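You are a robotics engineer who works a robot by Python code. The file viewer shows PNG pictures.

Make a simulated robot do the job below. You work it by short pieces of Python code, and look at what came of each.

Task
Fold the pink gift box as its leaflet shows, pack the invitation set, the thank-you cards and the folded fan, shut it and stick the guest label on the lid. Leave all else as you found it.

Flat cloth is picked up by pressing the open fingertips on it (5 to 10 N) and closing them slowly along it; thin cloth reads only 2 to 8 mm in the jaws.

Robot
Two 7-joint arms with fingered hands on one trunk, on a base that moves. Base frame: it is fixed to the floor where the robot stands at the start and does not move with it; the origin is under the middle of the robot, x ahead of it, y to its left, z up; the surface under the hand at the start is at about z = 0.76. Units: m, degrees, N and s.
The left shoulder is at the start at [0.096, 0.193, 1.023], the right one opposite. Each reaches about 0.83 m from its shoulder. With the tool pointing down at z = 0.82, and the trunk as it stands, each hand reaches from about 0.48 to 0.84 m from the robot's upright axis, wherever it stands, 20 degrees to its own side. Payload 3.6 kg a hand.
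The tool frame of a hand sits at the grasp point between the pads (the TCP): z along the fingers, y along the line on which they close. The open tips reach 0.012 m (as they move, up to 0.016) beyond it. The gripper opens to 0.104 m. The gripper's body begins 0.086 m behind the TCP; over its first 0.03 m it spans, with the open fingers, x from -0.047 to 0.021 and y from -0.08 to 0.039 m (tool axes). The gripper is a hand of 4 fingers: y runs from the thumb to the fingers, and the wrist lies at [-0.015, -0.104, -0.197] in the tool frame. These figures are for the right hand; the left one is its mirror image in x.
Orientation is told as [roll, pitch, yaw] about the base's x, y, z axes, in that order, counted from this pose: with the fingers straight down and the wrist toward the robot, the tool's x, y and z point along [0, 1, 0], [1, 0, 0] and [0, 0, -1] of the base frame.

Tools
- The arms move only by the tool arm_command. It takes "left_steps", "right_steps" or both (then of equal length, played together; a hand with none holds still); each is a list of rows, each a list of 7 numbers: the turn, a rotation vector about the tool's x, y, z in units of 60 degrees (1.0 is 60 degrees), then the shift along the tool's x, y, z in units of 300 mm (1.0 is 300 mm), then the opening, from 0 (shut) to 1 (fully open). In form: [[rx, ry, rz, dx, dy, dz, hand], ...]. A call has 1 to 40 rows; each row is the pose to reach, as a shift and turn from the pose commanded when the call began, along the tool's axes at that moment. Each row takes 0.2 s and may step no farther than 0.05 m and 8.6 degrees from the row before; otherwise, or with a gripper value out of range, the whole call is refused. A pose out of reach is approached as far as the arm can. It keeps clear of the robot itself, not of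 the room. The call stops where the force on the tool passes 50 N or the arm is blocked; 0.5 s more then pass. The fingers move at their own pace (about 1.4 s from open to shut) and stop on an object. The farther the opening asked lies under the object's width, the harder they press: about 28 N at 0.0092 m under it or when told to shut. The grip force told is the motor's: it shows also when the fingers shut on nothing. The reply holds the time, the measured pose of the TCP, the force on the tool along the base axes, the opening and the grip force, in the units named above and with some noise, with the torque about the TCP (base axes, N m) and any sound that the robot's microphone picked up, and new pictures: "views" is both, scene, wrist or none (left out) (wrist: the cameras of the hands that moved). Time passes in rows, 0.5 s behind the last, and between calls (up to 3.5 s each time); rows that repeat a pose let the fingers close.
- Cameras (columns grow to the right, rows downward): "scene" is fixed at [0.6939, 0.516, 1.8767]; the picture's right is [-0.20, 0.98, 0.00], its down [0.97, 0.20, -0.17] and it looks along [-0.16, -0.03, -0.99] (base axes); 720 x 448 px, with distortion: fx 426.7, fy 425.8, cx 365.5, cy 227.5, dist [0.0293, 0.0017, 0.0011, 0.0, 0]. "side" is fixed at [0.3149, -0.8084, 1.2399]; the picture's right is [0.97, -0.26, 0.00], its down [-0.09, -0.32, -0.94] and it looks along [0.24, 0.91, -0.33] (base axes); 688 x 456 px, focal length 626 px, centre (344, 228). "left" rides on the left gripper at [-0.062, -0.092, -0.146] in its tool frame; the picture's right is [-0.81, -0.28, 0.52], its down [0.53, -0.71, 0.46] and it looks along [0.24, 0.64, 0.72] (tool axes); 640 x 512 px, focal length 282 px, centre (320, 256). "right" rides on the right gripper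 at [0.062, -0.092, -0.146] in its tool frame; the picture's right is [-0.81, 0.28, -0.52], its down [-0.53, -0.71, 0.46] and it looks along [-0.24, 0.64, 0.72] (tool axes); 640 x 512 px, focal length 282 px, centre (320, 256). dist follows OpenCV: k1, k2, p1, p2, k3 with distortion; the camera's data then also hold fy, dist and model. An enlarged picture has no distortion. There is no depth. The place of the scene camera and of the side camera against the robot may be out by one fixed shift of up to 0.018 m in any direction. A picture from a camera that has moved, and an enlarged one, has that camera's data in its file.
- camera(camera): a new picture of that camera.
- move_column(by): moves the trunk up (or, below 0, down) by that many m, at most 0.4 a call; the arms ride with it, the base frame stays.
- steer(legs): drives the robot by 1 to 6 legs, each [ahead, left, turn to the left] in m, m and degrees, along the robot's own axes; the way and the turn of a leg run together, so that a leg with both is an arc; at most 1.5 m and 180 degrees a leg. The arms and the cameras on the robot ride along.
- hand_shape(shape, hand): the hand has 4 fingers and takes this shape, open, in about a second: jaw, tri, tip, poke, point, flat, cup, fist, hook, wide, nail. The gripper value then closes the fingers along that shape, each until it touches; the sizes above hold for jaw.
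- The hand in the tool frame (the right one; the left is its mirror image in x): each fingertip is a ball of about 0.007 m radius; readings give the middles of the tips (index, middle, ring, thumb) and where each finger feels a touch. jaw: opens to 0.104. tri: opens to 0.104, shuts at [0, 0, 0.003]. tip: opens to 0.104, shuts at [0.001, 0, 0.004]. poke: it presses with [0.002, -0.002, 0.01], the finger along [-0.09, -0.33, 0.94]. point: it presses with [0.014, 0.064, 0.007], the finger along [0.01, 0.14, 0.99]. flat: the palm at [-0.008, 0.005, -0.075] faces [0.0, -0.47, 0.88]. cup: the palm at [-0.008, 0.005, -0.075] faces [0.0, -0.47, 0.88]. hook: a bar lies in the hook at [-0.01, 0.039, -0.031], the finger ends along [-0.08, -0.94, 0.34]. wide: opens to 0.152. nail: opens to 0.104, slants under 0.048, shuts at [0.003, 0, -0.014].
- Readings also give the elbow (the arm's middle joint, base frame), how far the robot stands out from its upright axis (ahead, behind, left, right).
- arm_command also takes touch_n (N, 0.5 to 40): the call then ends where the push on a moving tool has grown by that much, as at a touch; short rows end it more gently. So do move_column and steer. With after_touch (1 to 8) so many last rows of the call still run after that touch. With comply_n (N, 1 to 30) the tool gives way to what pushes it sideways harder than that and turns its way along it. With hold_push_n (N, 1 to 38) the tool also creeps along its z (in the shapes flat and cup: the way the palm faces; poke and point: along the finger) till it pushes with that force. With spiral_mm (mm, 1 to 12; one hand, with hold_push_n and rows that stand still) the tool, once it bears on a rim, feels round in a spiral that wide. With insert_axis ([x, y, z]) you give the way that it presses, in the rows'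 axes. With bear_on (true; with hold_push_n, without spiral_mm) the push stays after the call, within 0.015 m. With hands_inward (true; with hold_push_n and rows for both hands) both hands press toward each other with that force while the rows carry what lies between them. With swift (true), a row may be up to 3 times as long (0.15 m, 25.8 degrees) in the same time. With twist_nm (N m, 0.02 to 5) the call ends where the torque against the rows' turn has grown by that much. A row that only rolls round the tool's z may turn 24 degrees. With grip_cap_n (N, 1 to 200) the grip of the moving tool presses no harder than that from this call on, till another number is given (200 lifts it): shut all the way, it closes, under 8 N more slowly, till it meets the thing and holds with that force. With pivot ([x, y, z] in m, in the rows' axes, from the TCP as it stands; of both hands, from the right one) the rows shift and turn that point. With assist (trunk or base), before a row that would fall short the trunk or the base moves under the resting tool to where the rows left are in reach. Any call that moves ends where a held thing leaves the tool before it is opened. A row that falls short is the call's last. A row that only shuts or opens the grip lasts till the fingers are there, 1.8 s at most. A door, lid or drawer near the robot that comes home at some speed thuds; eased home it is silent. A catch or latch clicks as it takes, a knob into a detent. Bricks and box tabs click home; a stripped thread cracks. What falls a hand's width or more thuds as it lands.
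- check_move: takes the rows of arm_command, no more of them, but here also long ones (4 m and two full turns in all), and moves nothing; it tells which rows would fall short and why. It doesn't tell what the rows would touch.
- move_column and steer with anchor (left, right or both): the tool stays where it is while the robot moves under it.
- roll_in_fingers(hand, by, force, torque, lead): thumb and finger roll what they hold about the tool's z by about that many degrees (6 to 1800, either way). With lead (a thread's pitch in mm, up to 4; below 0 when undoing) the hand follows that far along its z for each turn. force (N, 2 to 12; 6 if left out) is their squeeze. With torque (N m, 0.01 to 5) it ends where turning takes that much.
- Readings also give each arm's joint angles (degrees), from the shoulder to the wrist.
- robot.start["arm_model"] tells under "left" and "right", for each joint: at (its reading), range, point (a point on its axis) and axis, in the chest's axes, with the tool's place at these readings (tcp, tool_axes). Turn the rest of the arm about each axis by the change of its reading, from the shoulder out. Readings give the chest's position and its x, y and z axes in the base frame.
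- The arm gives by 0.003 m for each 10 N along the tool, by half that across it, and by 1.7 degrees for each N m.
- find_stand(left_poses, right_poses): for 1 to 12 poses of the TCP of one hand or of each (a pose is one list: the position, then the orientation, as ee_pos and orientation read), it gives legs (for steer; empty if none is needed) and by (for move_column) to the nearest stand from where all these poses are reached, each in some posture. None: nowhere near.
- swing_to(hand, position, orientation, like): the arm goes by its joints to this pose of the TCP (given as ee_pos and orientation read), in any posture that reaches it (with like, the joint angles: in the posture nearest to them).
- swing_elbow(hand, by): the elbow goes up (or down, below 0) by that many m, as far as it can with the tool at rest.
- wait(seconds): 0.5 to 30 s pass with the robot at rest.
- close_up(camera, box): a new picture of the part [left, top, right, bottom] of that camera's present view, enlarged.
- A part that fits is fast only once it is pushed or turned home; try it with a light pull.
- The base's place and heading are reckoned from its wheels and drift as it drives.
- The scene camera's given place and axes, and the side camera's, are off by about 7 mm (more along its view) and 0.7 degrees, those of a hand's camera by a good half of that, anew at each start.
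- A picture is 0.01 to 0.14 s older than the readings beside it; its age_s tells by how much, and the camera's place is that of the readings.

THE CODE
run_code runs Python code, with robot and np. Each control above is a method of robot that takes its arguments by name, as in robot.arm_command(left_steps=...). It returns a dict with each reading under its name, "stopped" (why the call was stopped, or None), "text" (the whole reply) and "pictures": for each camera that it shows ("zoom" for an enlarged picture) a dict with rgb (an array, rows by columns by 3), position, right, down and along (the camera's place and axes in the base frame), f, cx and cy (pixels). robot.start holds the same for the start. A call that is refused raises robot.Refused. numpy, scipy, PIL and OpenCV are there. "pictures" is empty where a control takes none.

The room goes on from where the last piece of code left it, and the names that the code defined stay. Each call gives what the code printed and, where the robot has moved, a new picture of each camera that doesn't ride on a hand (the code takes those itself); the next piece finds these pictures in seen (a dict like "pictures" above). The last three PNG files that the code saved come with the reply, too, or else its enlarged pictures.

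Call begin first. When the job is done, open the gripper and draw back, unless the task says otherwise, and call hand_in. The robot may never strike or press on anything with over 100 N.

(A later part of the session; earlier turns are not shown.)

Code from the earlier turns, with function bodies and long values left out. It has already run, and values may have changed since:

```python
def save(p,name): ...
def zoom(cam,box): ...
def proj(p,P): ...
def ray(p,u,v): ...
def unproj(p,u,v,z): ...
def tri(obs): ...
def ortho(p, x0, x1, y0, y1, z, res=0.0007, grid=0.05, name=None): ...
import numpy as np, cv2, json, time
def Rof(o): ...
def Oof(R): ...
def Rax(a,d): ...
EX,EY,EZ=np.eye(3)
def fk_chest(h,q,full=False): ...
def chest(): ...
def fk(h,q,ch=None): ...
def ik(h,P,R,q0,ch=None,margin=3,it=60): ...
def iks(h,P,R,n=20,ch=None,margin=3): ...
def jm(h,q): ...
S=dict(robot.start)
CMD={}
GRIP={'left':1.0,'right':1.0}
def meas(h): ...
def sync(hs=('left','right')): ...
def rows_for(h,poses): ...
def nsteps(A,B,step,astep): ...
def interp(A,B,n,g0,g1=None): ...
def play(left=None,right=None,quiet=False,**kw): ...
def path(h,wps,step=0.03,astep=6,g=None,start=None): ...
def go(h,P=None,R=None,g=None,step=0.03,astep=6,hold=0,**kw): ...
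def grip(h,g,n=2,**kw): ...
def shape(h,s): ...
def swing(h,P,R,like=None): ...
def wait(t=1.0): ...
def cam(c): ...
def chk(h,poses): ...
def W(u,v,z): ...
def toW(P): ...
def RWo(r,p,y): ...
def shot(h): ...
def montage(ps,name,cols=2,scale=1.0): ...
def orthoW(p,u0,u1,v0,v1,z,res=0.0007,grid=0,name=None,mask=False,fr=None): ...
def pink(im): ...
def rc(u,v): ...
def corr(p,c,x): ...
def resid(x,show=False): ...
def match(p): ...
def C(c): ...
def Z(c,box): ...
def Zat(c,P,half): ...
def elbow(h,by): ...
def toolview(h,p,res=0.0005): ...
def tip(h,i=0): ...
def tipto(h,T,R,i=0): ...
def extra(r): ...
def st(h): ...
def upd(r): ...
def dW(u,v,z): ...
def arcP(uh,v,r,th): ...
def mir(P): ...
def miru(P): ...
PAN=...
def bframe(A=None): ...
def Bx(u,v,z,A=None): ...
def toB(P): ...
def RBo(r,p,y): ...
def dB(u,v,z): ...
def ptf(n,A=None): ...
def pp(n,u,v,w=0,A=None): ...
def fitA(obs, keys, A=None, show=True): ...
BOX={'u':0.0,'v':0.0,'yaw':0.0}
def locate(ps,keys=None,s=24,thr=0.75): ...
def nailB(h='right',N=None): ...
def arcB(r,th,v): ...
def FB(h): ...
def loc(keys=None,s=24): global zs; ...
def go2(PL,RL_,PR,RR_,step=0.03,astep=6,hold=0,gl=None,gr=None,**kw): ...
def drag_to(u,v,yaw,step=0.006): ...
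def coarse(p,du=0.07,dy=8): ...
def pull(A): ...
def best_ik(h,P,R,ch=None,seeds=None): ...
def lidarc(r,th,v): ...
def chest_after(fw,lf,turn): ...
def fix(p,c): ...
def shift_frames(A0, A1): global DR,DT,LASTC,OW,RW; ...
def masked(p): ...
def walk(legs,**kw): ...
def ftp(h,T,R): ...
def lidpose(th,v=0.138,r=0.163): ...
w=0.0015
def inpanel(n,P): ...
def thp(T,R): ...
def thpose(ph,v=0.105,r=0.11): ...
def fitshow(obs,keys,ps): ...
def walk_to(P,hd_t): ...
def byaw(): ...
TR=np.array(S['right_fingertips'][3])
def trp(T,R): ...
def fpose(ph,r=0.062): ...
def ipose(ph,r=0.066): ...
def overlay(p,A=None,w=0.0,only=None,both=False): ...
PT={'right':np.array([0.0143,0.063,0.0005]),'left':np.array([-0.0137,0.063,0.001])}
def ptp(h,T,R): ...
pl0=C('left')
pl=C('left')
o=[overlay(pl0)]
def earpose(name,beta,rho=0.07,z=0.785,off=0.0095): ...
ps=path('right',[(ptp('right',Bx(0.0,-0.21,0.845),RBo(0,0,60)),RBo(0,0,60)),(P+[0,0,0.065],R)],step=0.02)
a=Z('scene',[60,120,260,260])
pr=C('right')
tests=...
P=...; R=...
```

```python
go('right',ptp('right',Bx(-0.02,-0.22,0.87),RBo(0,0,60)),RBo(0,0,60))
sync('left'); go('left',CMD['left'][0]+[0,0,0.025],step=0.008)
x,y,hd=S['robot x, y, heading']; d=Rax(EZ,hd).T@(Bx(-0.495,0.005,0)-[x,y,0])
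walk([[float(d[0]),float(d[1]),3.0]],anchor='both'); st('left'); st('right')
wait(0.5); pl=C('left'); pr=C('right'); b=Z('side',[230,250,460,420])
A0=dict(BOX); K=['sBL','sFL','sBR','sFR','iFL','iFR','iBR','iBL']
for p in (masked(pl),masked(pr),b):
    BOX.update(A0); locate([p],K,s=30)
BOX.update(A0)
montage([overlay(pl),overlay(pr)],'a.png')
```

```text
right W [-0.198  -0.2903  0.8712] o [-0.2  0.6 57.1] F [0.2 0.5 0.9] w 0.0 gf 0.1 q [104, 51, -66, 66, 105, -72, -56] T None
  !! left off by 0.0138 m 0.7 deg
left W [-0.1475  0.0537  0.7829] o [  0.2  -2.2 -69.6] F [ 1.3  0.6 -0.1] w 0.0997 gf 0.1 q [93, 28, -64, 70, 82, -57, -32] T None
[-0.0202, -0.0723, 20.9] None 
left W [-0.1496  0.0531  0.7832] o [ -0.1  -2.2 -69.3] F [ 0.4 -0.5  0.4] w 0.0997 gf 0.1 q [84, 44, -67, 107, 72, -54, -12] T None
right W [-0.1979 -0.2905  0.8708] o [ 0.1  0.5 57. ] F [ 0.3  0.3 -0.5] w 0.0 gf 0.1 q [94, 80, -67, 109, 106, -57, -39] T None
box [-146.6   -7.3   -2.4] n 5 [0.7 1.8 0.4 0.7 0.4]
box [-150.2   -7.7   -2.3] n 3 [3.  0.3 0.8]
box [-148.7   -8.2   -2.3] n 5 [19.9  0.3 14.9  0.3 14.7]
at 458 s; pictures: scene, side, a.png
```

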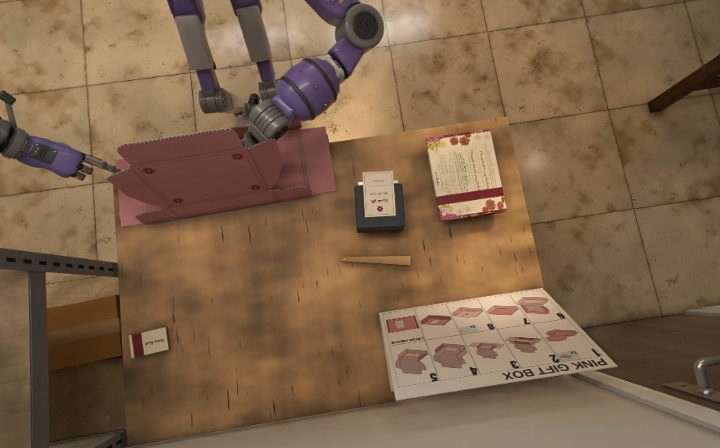

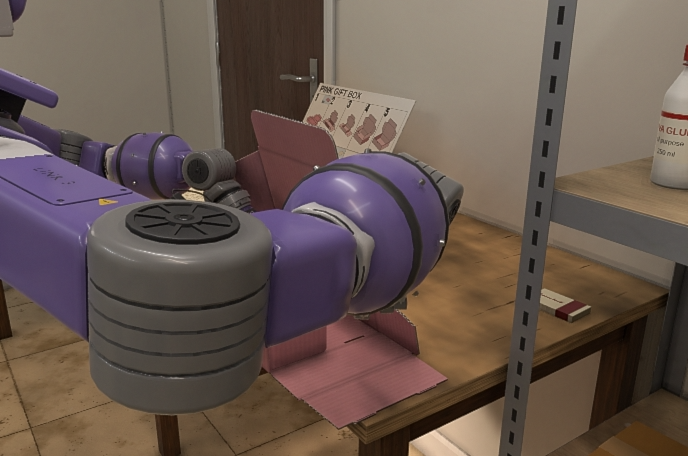

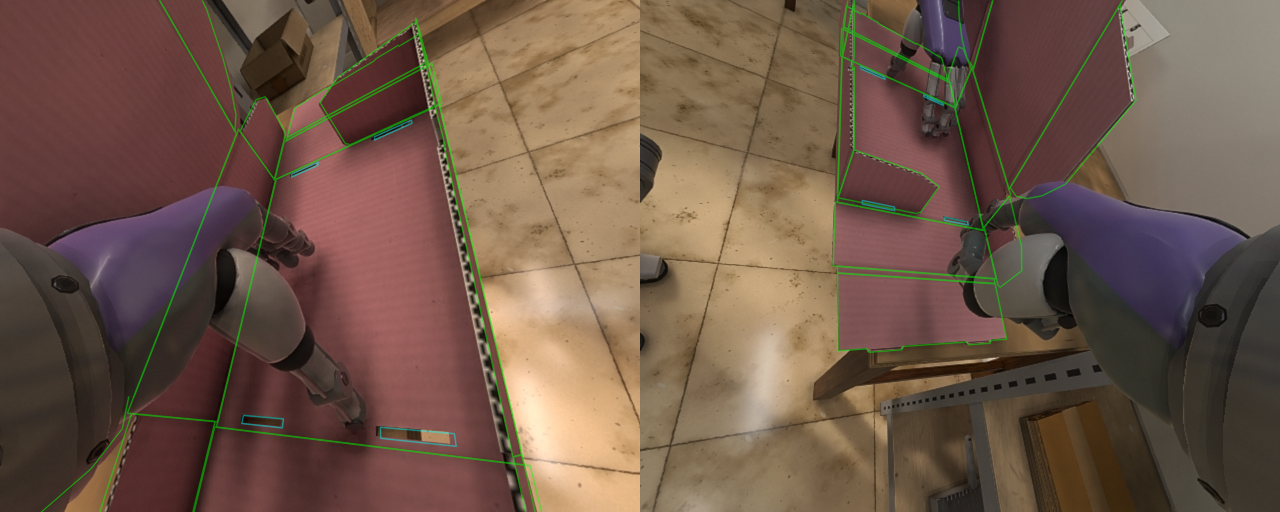

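```python
BOX.update(u=-0.148,v=-0.0076,yaw=-2.4)
def press(h,n):
    go(h,CMD[h][0]-[0,0,0.03],step=0.003,touch_n=4,quiet=True)
    play(**{h:[(CMD[h][0],CMD[h][1],GRIP[h])]*10},hold_push_n=n,bear_on=True)
def unpress(h,up=0.03):
    sync(h); P,R=CMD[h]
    upd(robot.arm_command(**{h+'_steps':rows_for(h,interp((P,R),(P+[0,0,up],R),5,GRIP[h]))})); sync(h); st(h)
press('left',14)
P,R=earpose('eBR',-8)
ps=path('right',[(ptp('right',Bx(0.03,-0.21,0.845),RBo(0,0,65)),RBo(0,0,65)),(P+[0,0,0.065],R)],step=0.02)
r=play(right=ps,touch_n=6)
print(toW(fk('right',S['right_joint angles'])[2][5]))
a=Z('scene',[60,120,260,260]); pr=C('right'); montage([a,overlay(pr)],'a.png')
```

```text
stopped: stopped in row 6 (left hand): the force on the tool changed by as much as was asked; the commanded pose now lies on the row's line, as far along as the tool got
left W [-0.1486  0.0522  0.7717] o [  0.2  -2.2 -69.4] F [-1.9  1.1 13.9] w 0.102 gf 0.1 q [83, 44, -67, 106, 70, -53, -13] T [None, [0.0095, 0.062, 0.0119], None, [-0.0001, -0.0593, 0.0075]]
right W [-0.0454 -0.2779  0.848 ] o [ 0.  -0.2 73.4] F [-0.3 -0.2  0.6] w 0.0 gf 0.0 q [103, 44, -66, 55, 108, -78, -72] T None
[-0.0602 -0.3828  1.0441]
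at 471 s; pictures: scene, side, a.png
```

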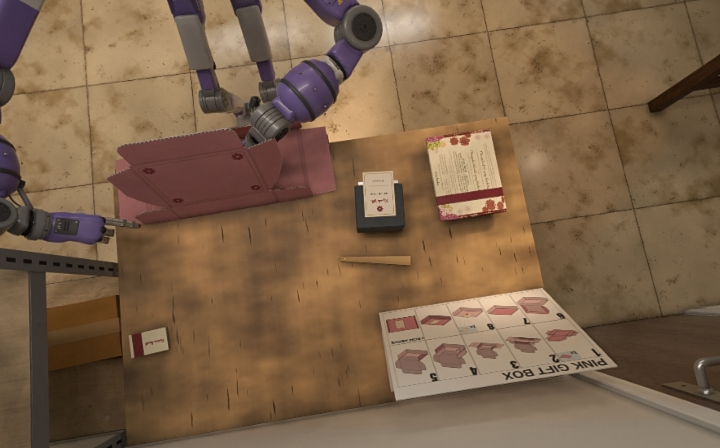

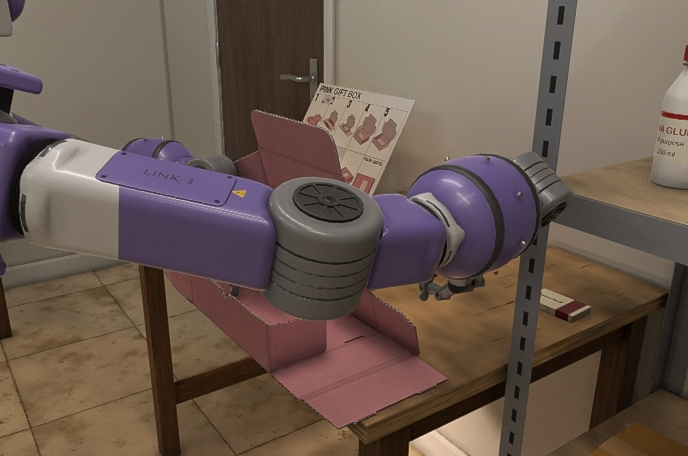

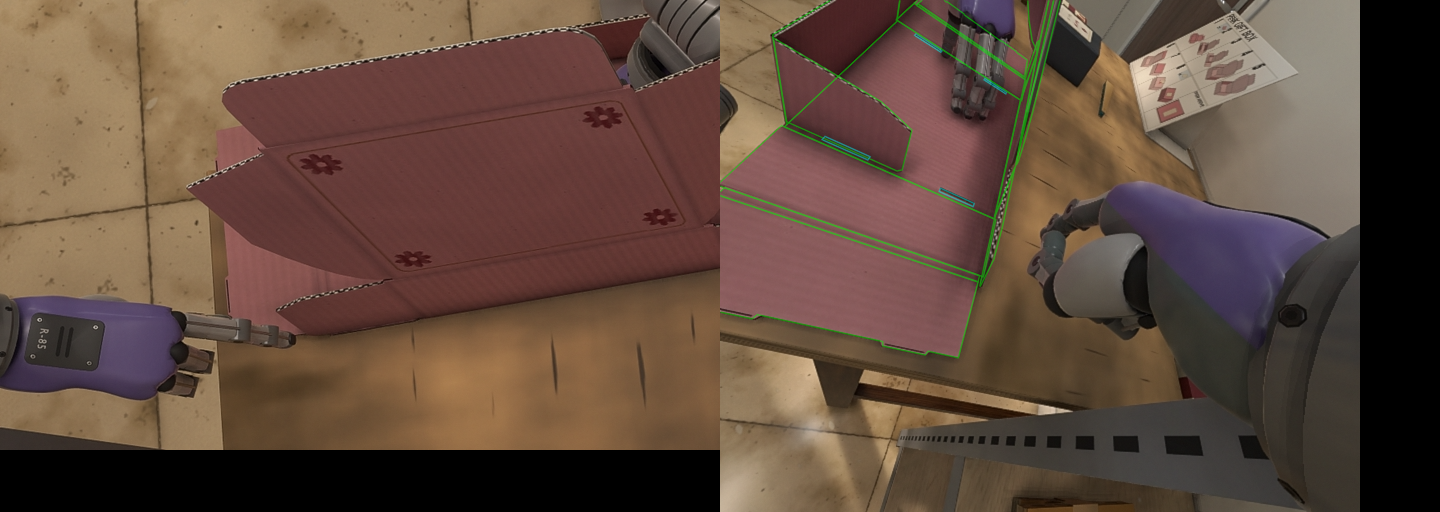

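```python
r=go('right',P,R,step=0.01,touch_n=5)
if not r['stopped']:
    for seg in ((0,8,16,24),(32,42,52,62),(72,82,92),(102,112,121)):
        ps=path('right',[earpose('eBR',t) for t in seg],step=0.008); r=play(right=ps+ps[-1:]*3)
        if np.linalg.norm(S['right_force'])>5: break
    else:
        pl0=C('left'); wait(1.5)
        ps=path('right',[earpose('eBR',t) for t in range(110,55,-10)],step=0.01); r=play(right=ps+ps[-1:]*3); wait(1)
pl=C('left'); pr=C('right')
BOX.update(eBR=90,B=91)
montage([overlay(pl),overlay(pr)],'a.png')
```

```text
right W [-0.0437 -0.2799  0.7818] o [ 0.  -0.2 73.4] F [ 0.3  0.2 -0.2] w 0.0 gf 0.1 q [97, 40, -65, 49, 107, -74, -78] T None
right W [-0.0962 -0.2774  0.7845] o [ 0.  -0.1 64.6] F [ 3.1 -1.7 -0.7] w 0.0961 gf 0.0 q [92, 56, -68, 77, 106, -61, -59] T [[0.019, 0.0606, 0.001], None, None, None]
right W [-0.145  -0.2366  0.7828] o [ 0.1 -0.1 53.1] F [ 1.7 -0.8  0.2] w 0.0961 gf 0.1 q [88, 65, -70, 100, 92, -48, -30] T [[0.019, 0.0698, -0.0027], None, None, None]
right W [-0.1622 -0.1983  0.7833] o [-0.1 -0.1 45.5] F [-0.7  0.3  0.2] w 0.0 gf 0.1 q [89, 66, -74, 111, 75, -44, -5] T [[0.0187, 0.0678, -0.0036], None, None, None]
right W [-0.1572 -0.1622  0.7819] o [-0.  -0.1 43. ] F [-0.9 -0.7 -0.9] w 0.0 gf 0.0 q [88, 61, -74, 113, 66, -47, 7] T [[0.0173, 0.0692, -0.0012], None, None, None]
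right W [-0.1413 -0.2412  0.7822] o [-0.3 -0.2 53.3] F [ 0.8  0.5 -0.2] w 0.0962 gf 0.1 q [88, 65, -71, 99, 93, -47, -32] T None
at 496 s; pictures: scene, side, a.png
```

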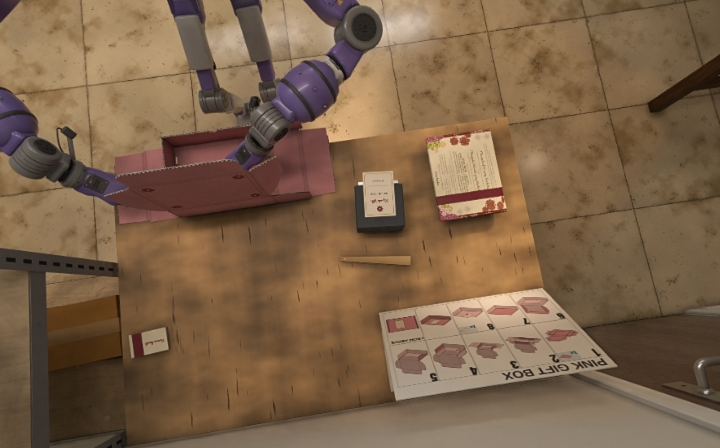

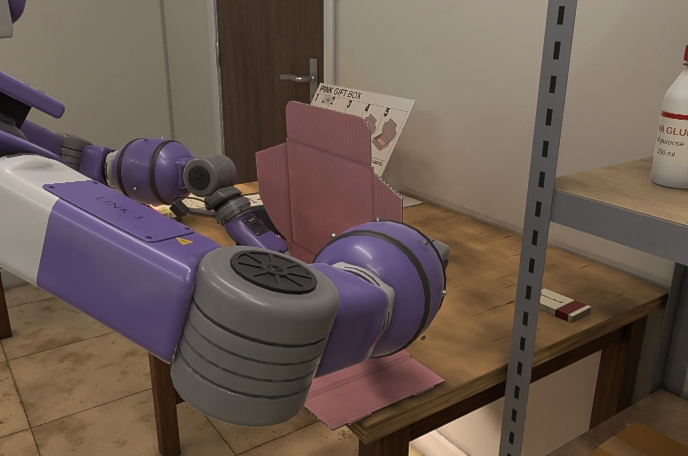

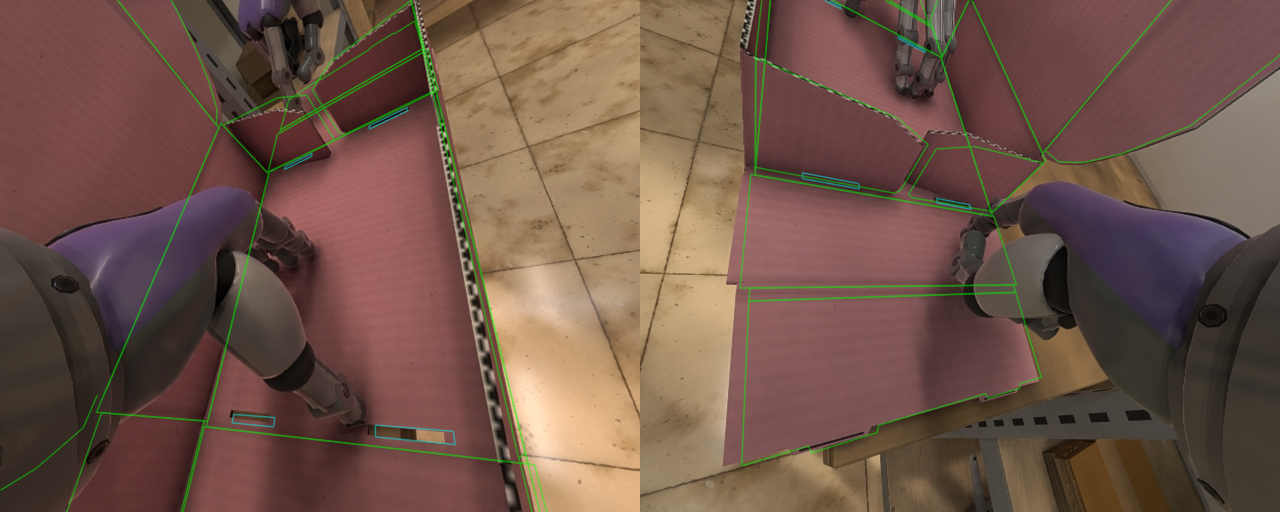

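```python
BOX['eBR']=110
go('right',ptp('right',Bx(-0.03,-0.2,0.90),RBo(0,0,55)),RBo(0,0,55))
unpress('left',0.04)
R=CMD['left'][1]
play(left=path('left',[(Bx(-0.02,0.07,0.88),R),(Bx(-0.08,0.22,0.90),RBo(0,0,-55))]))
shape('right','jaw'); shape('left','point'); wait(1)
RR=RBo(0,-2,65)
play(right=path('right',[(Bx(-0.02,-0.06,0.88),RR)]))
pl=C('left'); pr=C('right'); A0=dict(BOX)
locate([masked(pl),masked(pr)],K,s=24)
montage([overlay(pl),overlay(pr)],'a.png')
```

```text
right W [-0.2147 -0.2635  0.9023] o [-0.2 -0.1 52.7] F [-0.1  0.5  0. ] w 0.0962 gf 0.1 q [97, 83, -65, 119, 102, -57, -25] T None
left W [-0.1478  0.0531  0.8027] o [  0.   -2.2 -69.4] F [-1.   0.5  0.5] w 0.098 gf 0.0 q [86, 45, -65, 109, 73, -57, -11] T None
left W [-0.2192  0.217   0.9033] o [ -0.2  -0.2 -57.5] F [-0.3 -0.2  0.1] w 0.098 gf 0.0 q [84, 82, -52, 130, 92, -56, -10] T None
right W [-0.1703 -0.0638  0.8821] o [-0.1 -2.  62.6] F [ 0.2  0.5 -0.3] w 0.0983 gf 0.0 q [100, 50, -70, 117, 80, -60, -2] T None
box [-148.4   -8.2   -3.2] n 8 [0.4 1.8 2.7 0.3 2.  1.4 0.9 0.9]
at 510 s; pictures: scene, side, a.png
```

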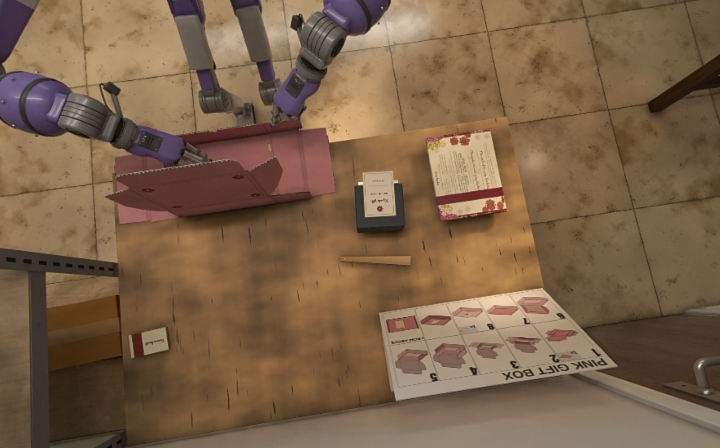

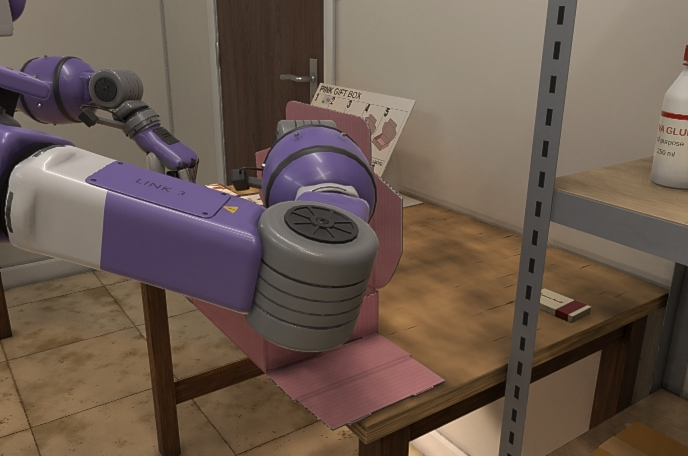

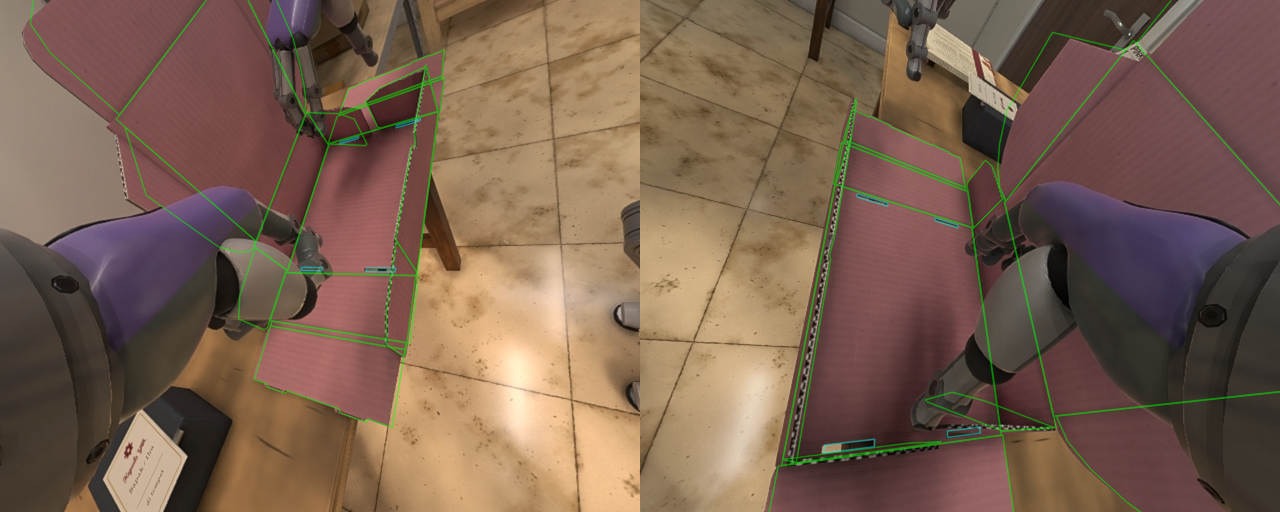

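```python
BOX.update(eBR=93,fL=28)
play(right=path('right',[(Bx(-0.005,-0.035,0.86),RR),(Bx(0.0,-0.035,0.785),RR)],step=0.015))
press('right',15)
def earpose(name,beta,rho=0.07,z=0.785,off=0.0095):
    su=-1 if name[1]=='F' else 1; sv=1 if name[2]=='L' else -1; h='left' if sv>0 else 'right'
    if su>0: rho=np.interp(beta,[20,70],[0.077,0.07]); z=0.779
    t=np.radians(beta); d=np.array([-su*np.sin(t),sv*np.cos(t)]); n=np.array([su*np.cos(t),sv*np.sin(t)])
    T=np.array([su*0.096,sv*0.128])+rho*d+off*n
    yaw=np.interp(beta,[0,60,110],[58,62,80]) if su<0 else np.interp(beta,[0,45,90,125],[80,60,42,35])
    R=RBo(0,0,-sv*yaw); return ptp(h,Bx(T[0],T[1],z),R),R
P,R=earpose('eFL',-12)
print(best_ik('left',P,R))
r=play(left=path('left',[(P+[0,0,0.075],R),(P,R)],step=0.02))
if not r['bad']:
    for seg in ((-5,5,15,25,35,45),(55,65,75,85,95),(105,113,121)):
        ps=path('left',[earpose('eFL',t) for t in seg],step=0.008); r=play(left=ps+ps[-1:]*3)
        if np.linalg.norm(S['left_force'])>6 or r['bad']: break
    else:
        wait(1.5)
        ps=path('left',[earpose('eFL',t) for t in range(110,55,-10)],step=0.01); r=play(left=ps+ps[-1:]*3); wait(1)
pl=C('left'); pr=C('right'); BOX['eFL']=90
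montage([overlay(pl),overlay(pr)],'a.png')
```

```text
right W [-0.1503 -0.0416  0.7844] o [-0.1 -2.  62.6] F [ 0.1 -0.   0. ] w 0.0983 gf 0.0 q [92, 43, -76, 106, 71, -50, -6] T None
  stopped: stopped in row 7 (right hand): the force on the tool changed by as much as was asked; the commanded pose now lies on the row's line, as far along as the tool got
right W [-0.1506 -0.0438  0.7723] o [-0.4 -2.  62.8] F [-4.4 -3.9 15.9] w 0.0961 gf 0.1 q [90, 42, -76, 105, 70, -49, -8] T [None, [-0.0081, 0.0631, 0.011], None, [0.0033, -0.0649, 0.0065]]
[ 47.9556  91.9041 -45.7836 130.153   88.5518 -31.6055 -26.9309]
left W [-0.2767  0.2559  0.7894] o [ -0.2   0.1 -61.2] F [-0.3  0.3 -0.1] w 0.0002 gf 0.0 q [68, 92, -65, 130, 89, -32, -28] T None
left W [-0.2072  0.2421  0.7887] o [ -0.3  -0.1 -64.4] F [-0.2 -0.2  0.1] w 0.0002 gf 0.0 q [73, 78, -60, 117, 93, -45, -33] T [[-0.0112, 0.0699, 0.0045], None, None, None]
left W [-0.1676  0.1875  0.7878] o [  0.1  -0.2 -78.1] F [-1.2  1.2  0.4] w 0.0002 gf 0.1 q [82, 63, -63, 107, 96, -57, -43] T [[-0.0191, 0.0719, -0.004], None, None, None]
left W [-0.1703  0.1575  0.7886] o [ -0.2  -0.2 -83.3] F [-0.2  1.  -0.5] w 0.0002 gf 0.1 q [84, 58, -63, 106, 94, -60, -44] T [[-0.0192, 0.0695, -0.0037], None, None, None]
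left W [-0.1937  0.2276  0.7886] o [  0.1   0.  -65.4] F [0.  0.  0.3] w 0.0957 gf 0.1 q [76, 74, -61, 116, 91, -47, -31] T None
at 538 s; pictures: scene, side, a.png
```

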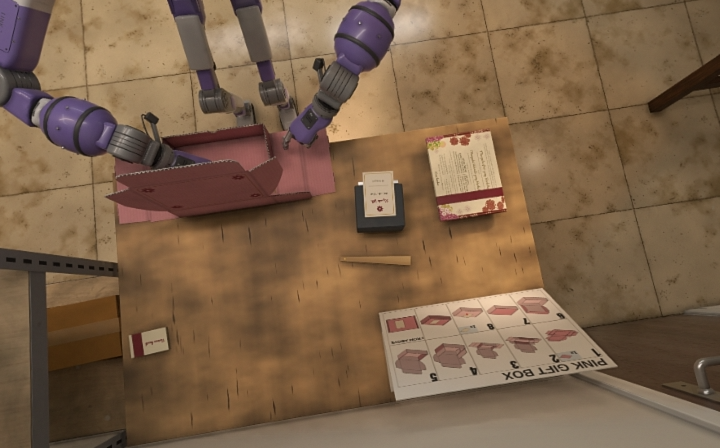

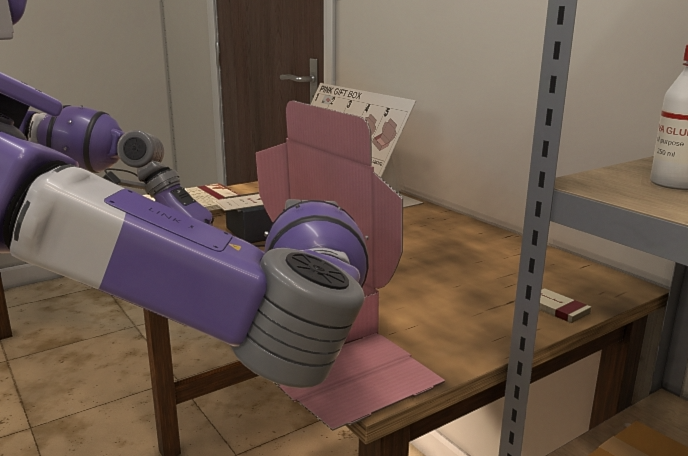

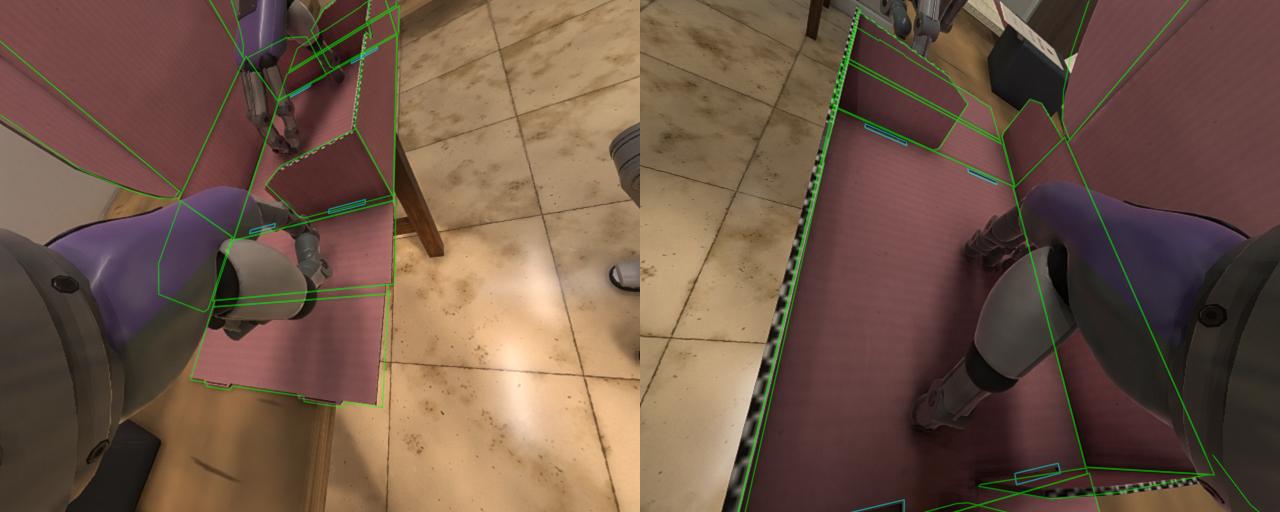

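```python
P,R=earpose('eBL',-8)
ps=path('left',[(ptp('left',Bx(-0.01,0.21,0.85),RBo(0,0,-68)),RBo(0,0,-68)),(P+[0,0,0.068],R)],step=0.02)
r=play(left=ps)
r=go('left',P,R,step=0.01,touch_n=5)
if not r['stopped'] and not r['bad']:
    for seg in ((0,8,16,24),(32,42,52,62),(72,82,92),(102,112,120)):
        ps=path('left',[earpose('eBL',t) for t in seg],step=0.008); r=play(left=ps+ps[-1:]*3)
        if np.linalg.norm(S['left_force'])>6: break
    else:
        wait(1.5)
        ps=path('left',[earpose('eBL',t) for t in range(110,55,-10)],step=0.01); r=play(left=ps+ps[-1:]*3); wait(1)
pl=C('left'); pr=C('right'); BOX['eBL']=92
montage([overlay(pl),overlay(pr)],'a.png')
```

```text
left W [-0.0147  0.2525  0.8512] o [ -0.3  -0.4 -83.4] F [ 0.2 -0.1 -0.6] w 0.0957 gf 0.1 q [102, 41, -59, 52, 103, -84, -74] T None
left W [-0.0153  0.2502  0.7817] o [ -0.2  -0.2 -83.3] F [0.9 0.9 0.2] w 0.0957 gf 0.1 q [96, 37, -58, 46, 102, -79, -81] T None
left W [-0.0701  0.2535  0.7809] o [  0.   -0.1 -72.5] F [ 0.3 -0.1  0.3] w 0.0002 gf 0.1 q [86, 54, -58, 77, 100, -65, -59] T [[-0.0208, 0.0603, -0.0162], None, None, None]
left W [-0.1241  0.2194  0.7823] o [ -0.1  -0.3 -56.4] F [-0.4  0.6  0.1] w 0.0961 gf 0.1 q [79, 64, -60, 103, 85, -50, -23] T [[-0.019, 0.0676, -0.0033], None, None, None]
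left W [-0.1511  0.1792  0.7823] o [ -0.1  -0.2 -44.9] F [-0.3 -0.3  0.6] w 0.0 gf 0.0 q [78, 64, -63, 116, 62, -49, 9] T [[-0.0202, 0.0689, -0.0033], None, None, None]
left W [-0.1539  0.1411  0.7822] o [ -0.1  -0.1 -39.4] F [0.4 1.2 0.3] w 0.0 gf 0.1 q [77, 58, -62, 119, 51, -56, 24] T [[-0.0192, 0.0678, -0.0028], None, None, None]
left W [-0.122   0.2223  0.7835] o [ -0.4  -0.3 -57.5] F [-0.9  0.9  0.5] w 0.0 gf 0.1 q [81, 64, -63, 102, 87, -49, -26] T None
at 566 s; pictures: scene, side, a.png
```

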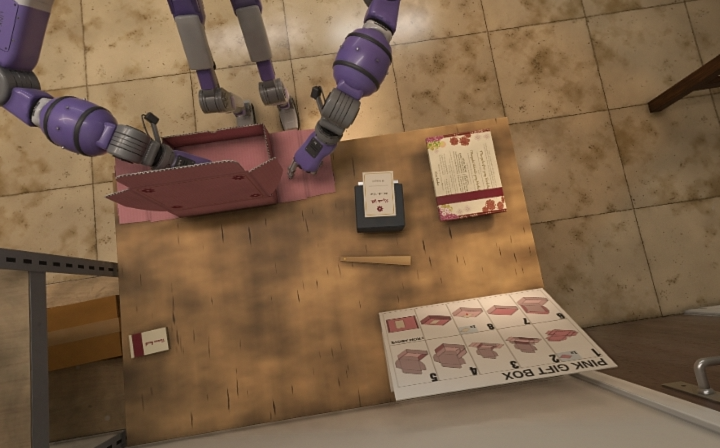

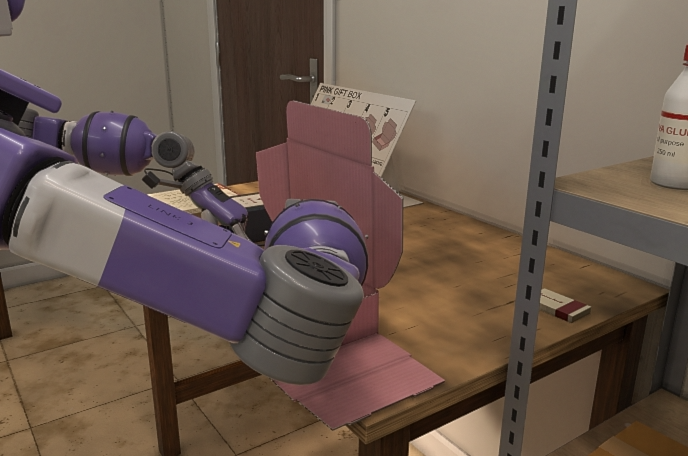

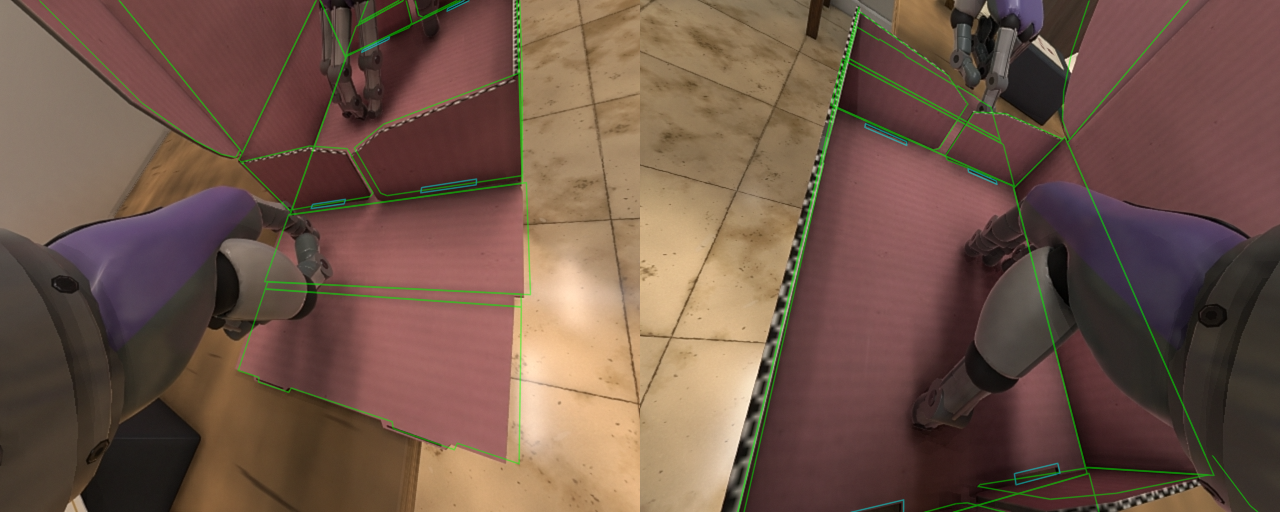

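```python
RL=RBo(0,-15,-25)
def lp(ph,r=0.115,v=0.075): return ptp('left',lidarc(r,ph,v),RL),RL
play(left=path('left',[(ptp('left',Bx(0.0,0.19,0.89),RBo(0,-5,-45)),RBo(0,-5,-45)),(ptp('left',Bx(0.02,0.09,0.89),RL),RL),lp(108)],step=0.02))
ps=path('left',[lp(t) for t in (100,92,84,76,70)],step=0.006); play(left=ps+ps[-1:]*6)
b0=Z('side',[230,80,480,400])
ps=path('left',[lp(t) for t in (80,90,100,112)],step=0.006); play(left=ps+ps[-1:]*3); wait(2)
b=Z('side',[230,80,480,400]); a=Z('scene',[90,100,350,260]); pl=C('left')
BOX.update(B=66,lid=3); o=overlay(b0); BOX.update(B=85,lid=5)
montage([o,overlay(b),overlay(a),overlay(pl)],'a.png')
```

```text
left W [-0.1313  0.106   0.8583] o [ -0.1 -15.  -28.3] F [-0.4 -0.   1.2] w 0.0 gf 0.0 q [79, 56, -59, 130, 32, -60, 48] T None
left W [-0.0569  0.1006  0.8579] o [ -0.1 -15.1 -28.3] F [ 0.1  0.6 -0.6] w 0.0 gf 0.1 q [85, 49, -61, 113, 38, -55, 39] T [[-0.0096, 0.0687, 0.0054], None, None, None]
left W [-0.1398  0.1045  0.8557] o [ -0.1 -15.  -28.3] F [-0.4 -0.7  0.2] w 0.0956 gf 0.1 q [78, 57, -60, 131, 30, -60, 49] T None
at 587 s; pictures: scene, side, a.png
```

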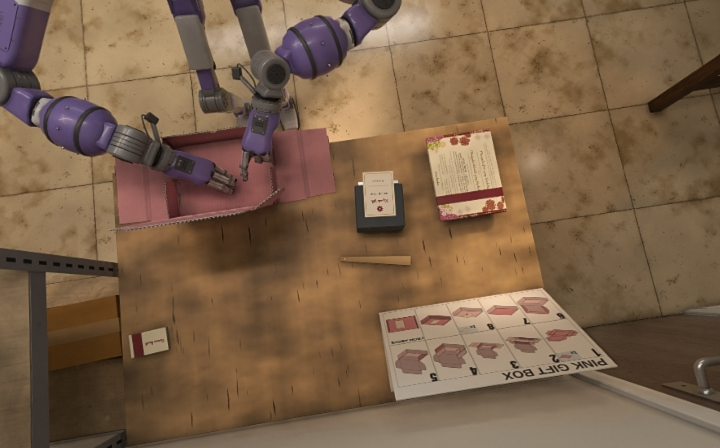

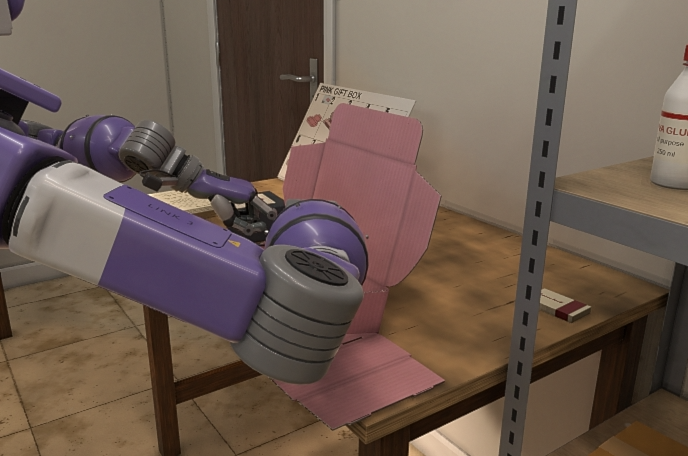

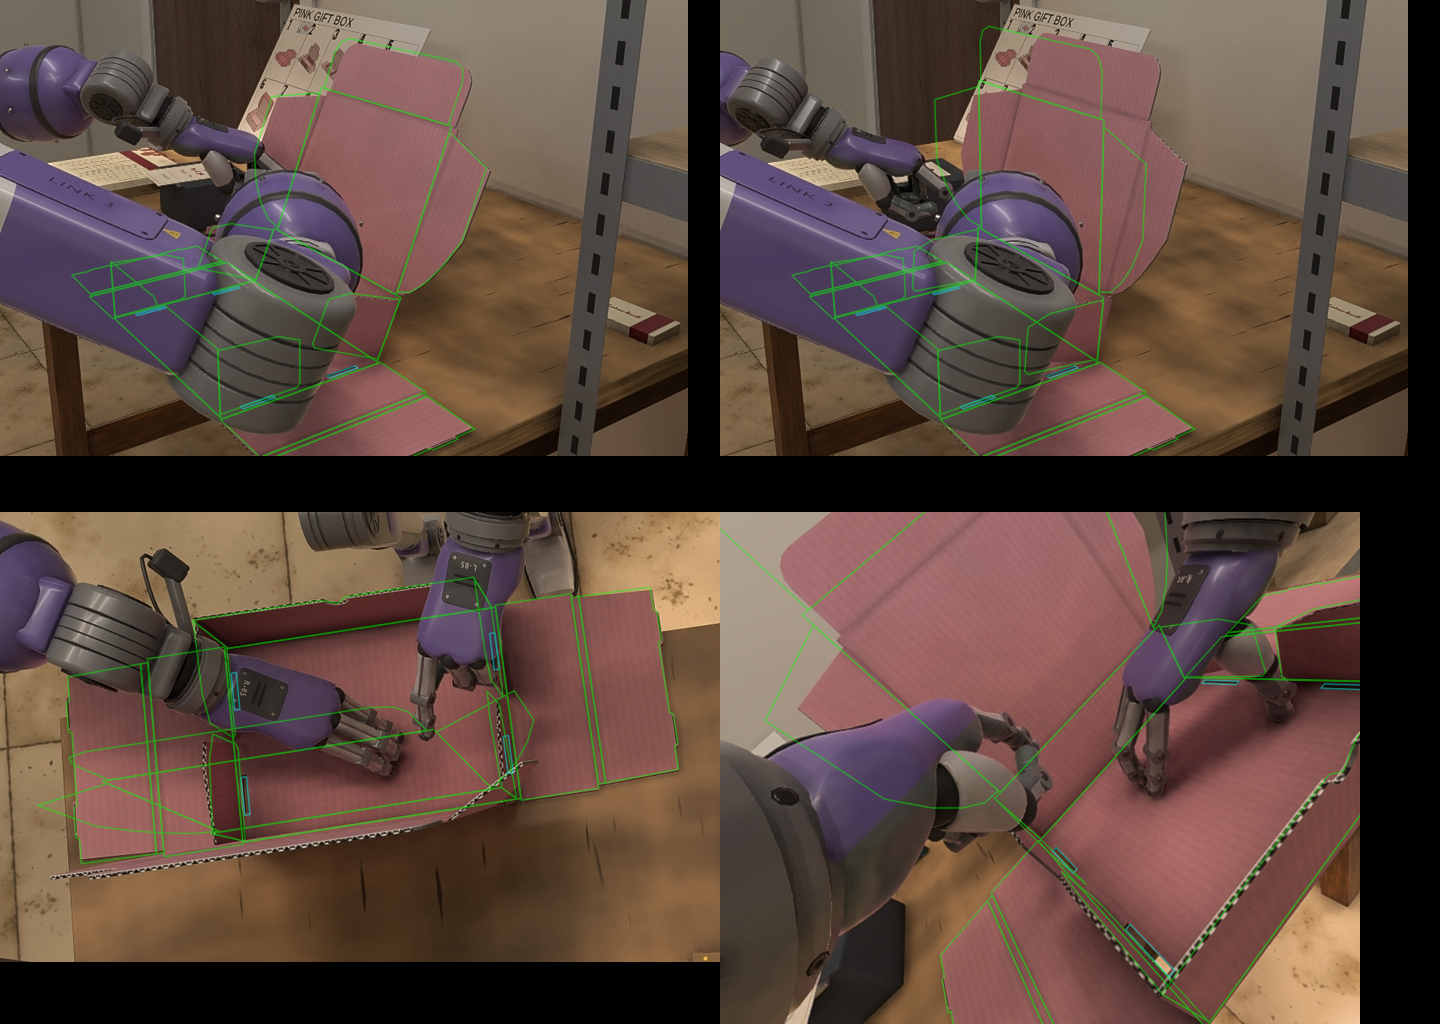

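```python
obs=[(b,'lid',(0.361,-0.12,w),(1152-720,130)),(b,'fR',(0.331,-0.184,w),(1187-720,165)),(b,'B',(0.1706,-0.126,w),(1111-720,295)),(b,'fL',(0.331,0.184,w),(972-720,94)),(a,'fR',(0.331,-0.184,0),(51,878-512)),(a,'fL',(0.331,0.184,0),(523,762-512))]
BOX.update(fitA(obs,['B','lid','fL']))
play(left=path('left',[(ptp('left',Bx(-0.02,0.16,0.90),RBo(0,-10,-45)),RBo(0,-10,-45)),(Bx(-0.075,0.30,0.88),RBo(0,-15,-80))],step=0.02))
shape('left','nail'); grip('left',0.44,n=4); wait(0.5)
TL=np.array(S['left_fingertips'][3]); IL=np.array(S['left_fingertips'][0]); print(TL,IL)
RL=RBo(0,-27,-85)
def tlp(T,R): return np.asarray(T)-R@TL
play(left=path('left',[(tlp(Bx(-0.076,0.302,0.83),RL),RL),(tlp(Bx(-0.076,0.302,0.785),RL),RL)],step=0.02))
pl=C('left'); locate([masked(pl),a],K,s=16); pr=C('right')
montage([overlay(pl),overlay(pr)],'a.png')
```

```text
{'B': 74.6328, 'lid': -0.1878, 'fL': 29.4382} res mm [10.3  2.2  0.6  1.3  2.3  0.6]
left W [-0.2066  0.2958  0.8837] o [ -0.2 -15.6 -83.2] F [0.3 0.9 0.4] w 0.0956 gf 0.0 q [78, 85, -56, 102, 137, -64, -80] T None
left W [-0.2065  0.2954  0.8836] o [ -0.3 -15.4 -83.1] F [-0.5  0.6  0.5] w 0.0455 gf 0.0 q [78, 85, -56, 102, 137, -64, -80] T None
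[-0.0017 -0.0295 -0.0144] [-0.0013  0.0298 -0.0147]
left W [-0.205   0.2662  0.7874] o [ -0.4 -27.  -88.1] F [ 0.1 -0.6 -0.2] w 0.0455 gf 0.1 q [70, 73, -62, 88, 148, -64, -104] T None
box [-149.4   -7.9   -3.6] n 7 [0.4 1.  1.2 1.5 0.1 0.5 6. ]
at 601 s; pictures: scene, side, a.png
```

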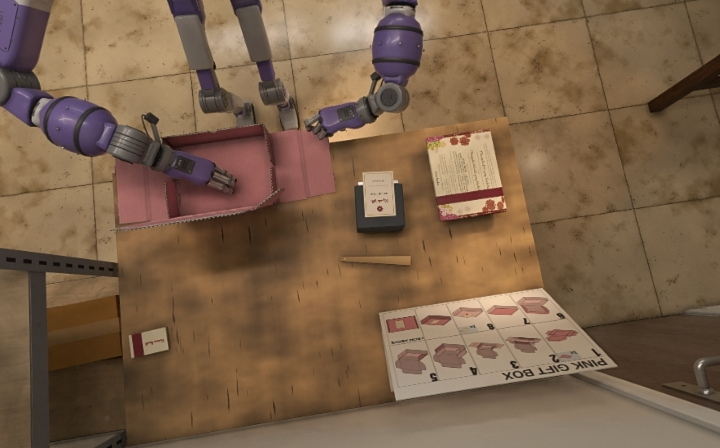

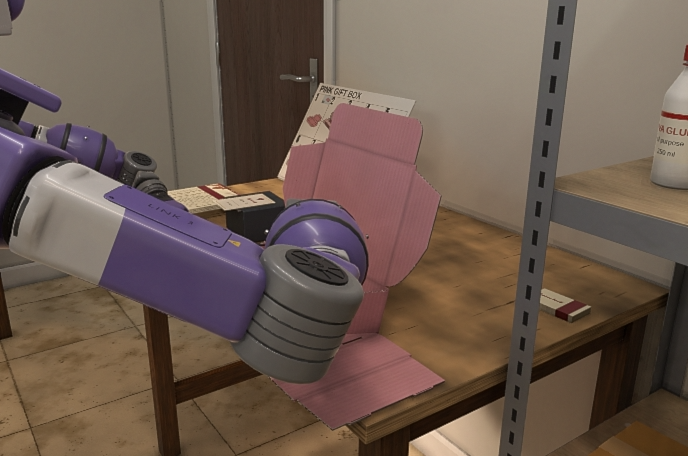

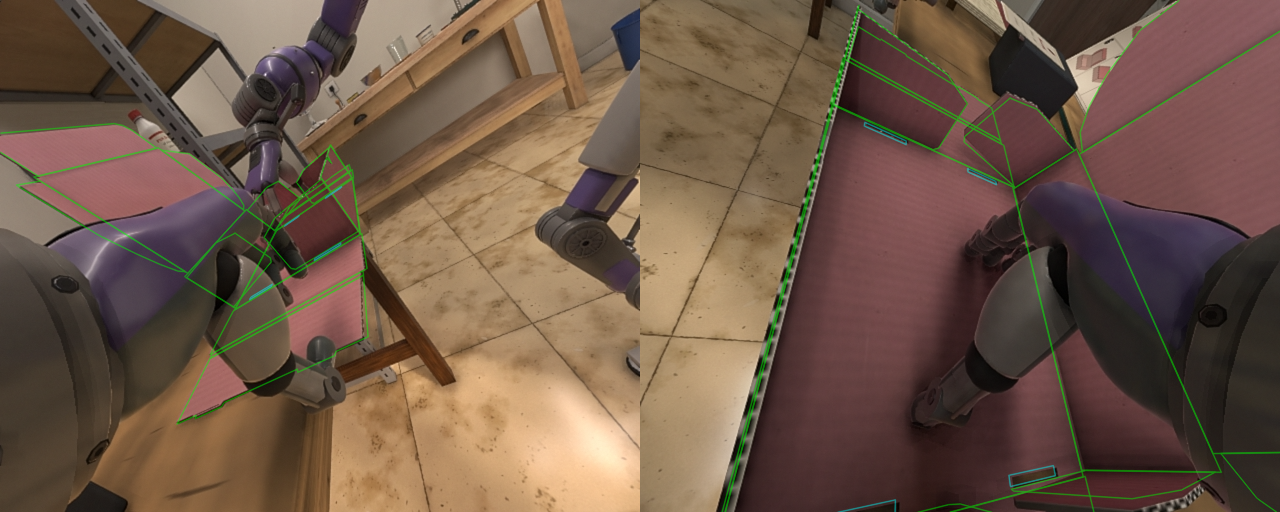

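```python
r=play(left=path('left',[(tlp(Bx(-0.076,0.301,0.75),RL),RL),(tlp(Bx(-0.076,0.268,0.75),RL),RL)],step=0.005),touch_n=4)
def spose(sv,ph,r=0.135):
    h='left' if sv>0 else 'right'; TT=TL if sv>0 else TR
    R=RBo(0,np.interp(ph,[0,70],[-27,-15]),-sv*85); t=np.radians(ph)
    return Bx(np.interp(ph,[10,50],[-0.076,-0.05]),sv*(0.1315+r*np.cos(t)),0.7615+r*np.sin(t))-R@TT,R
if not r['stopped']:
    for seg in ((0,5,10,15,20),(28,36,44),(52,60,68)):
        ps=path('left',[spose(1,t) for t in seg],step=0.008); r=play(left=ps+ps[-1:]*3); print('   R',FB('right').round(1))
        if np.linalg.norm(S['left_force'])>6 or r['bad']: break
BOX.update(oL=62,sL=7,iL=7)
pl=C('left'); pr=C('right'); a=Z('scene',[220,110,360,230])
montage([overlay(pl),overlay(pr),a],'a.png')
```

```text
left W [-0.2051  0.2323  0.7531] o [ -0.3 -27.1 -88.1] F [-0.2 -0.4 -0.7] w 0.0455 gf 0.1 q [69, 69, -65, 88, 146, -59, -105] T None
left W [-0.2     0.2231  0.8096] o [ -0.2 -24.  -88.6] F [-0.9  1.1 -0.5] w 0.0458 gf 0.1 q [75, 73, -63, 97, 140, -58, -92] T [None, None, None, [-0.0027, -0.025, -0.0196]]
   R [ 0.2 -1.7 15. ]
left W [-0.1873  0.1915  0.8552] o [ -0.1 -19.7 -88.9] F [-0.1 -0.1 -0.5] w 0.0462 gf 0.1 q [85, 71, -65, 103, 131, -57, -76] T [None, None, None, [-0.0013, -0.0247, -0.0156]]
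   R [ 0.  -1.3 14. ]
left W [-0.1868  0.1451  0.8831] o [ -0.  -15.6 -88.9] F [0.3 1.  0.2] w 0.0459 gf 0.0 q [92, 66, -66, 110, 120, -56, -58] T [None, None, None, [-0.0012, -0.0233, -0.0138]]
   R [ 0.4 -0.9 14.8]
at 618 s; pictures: scene, side, a.png
```

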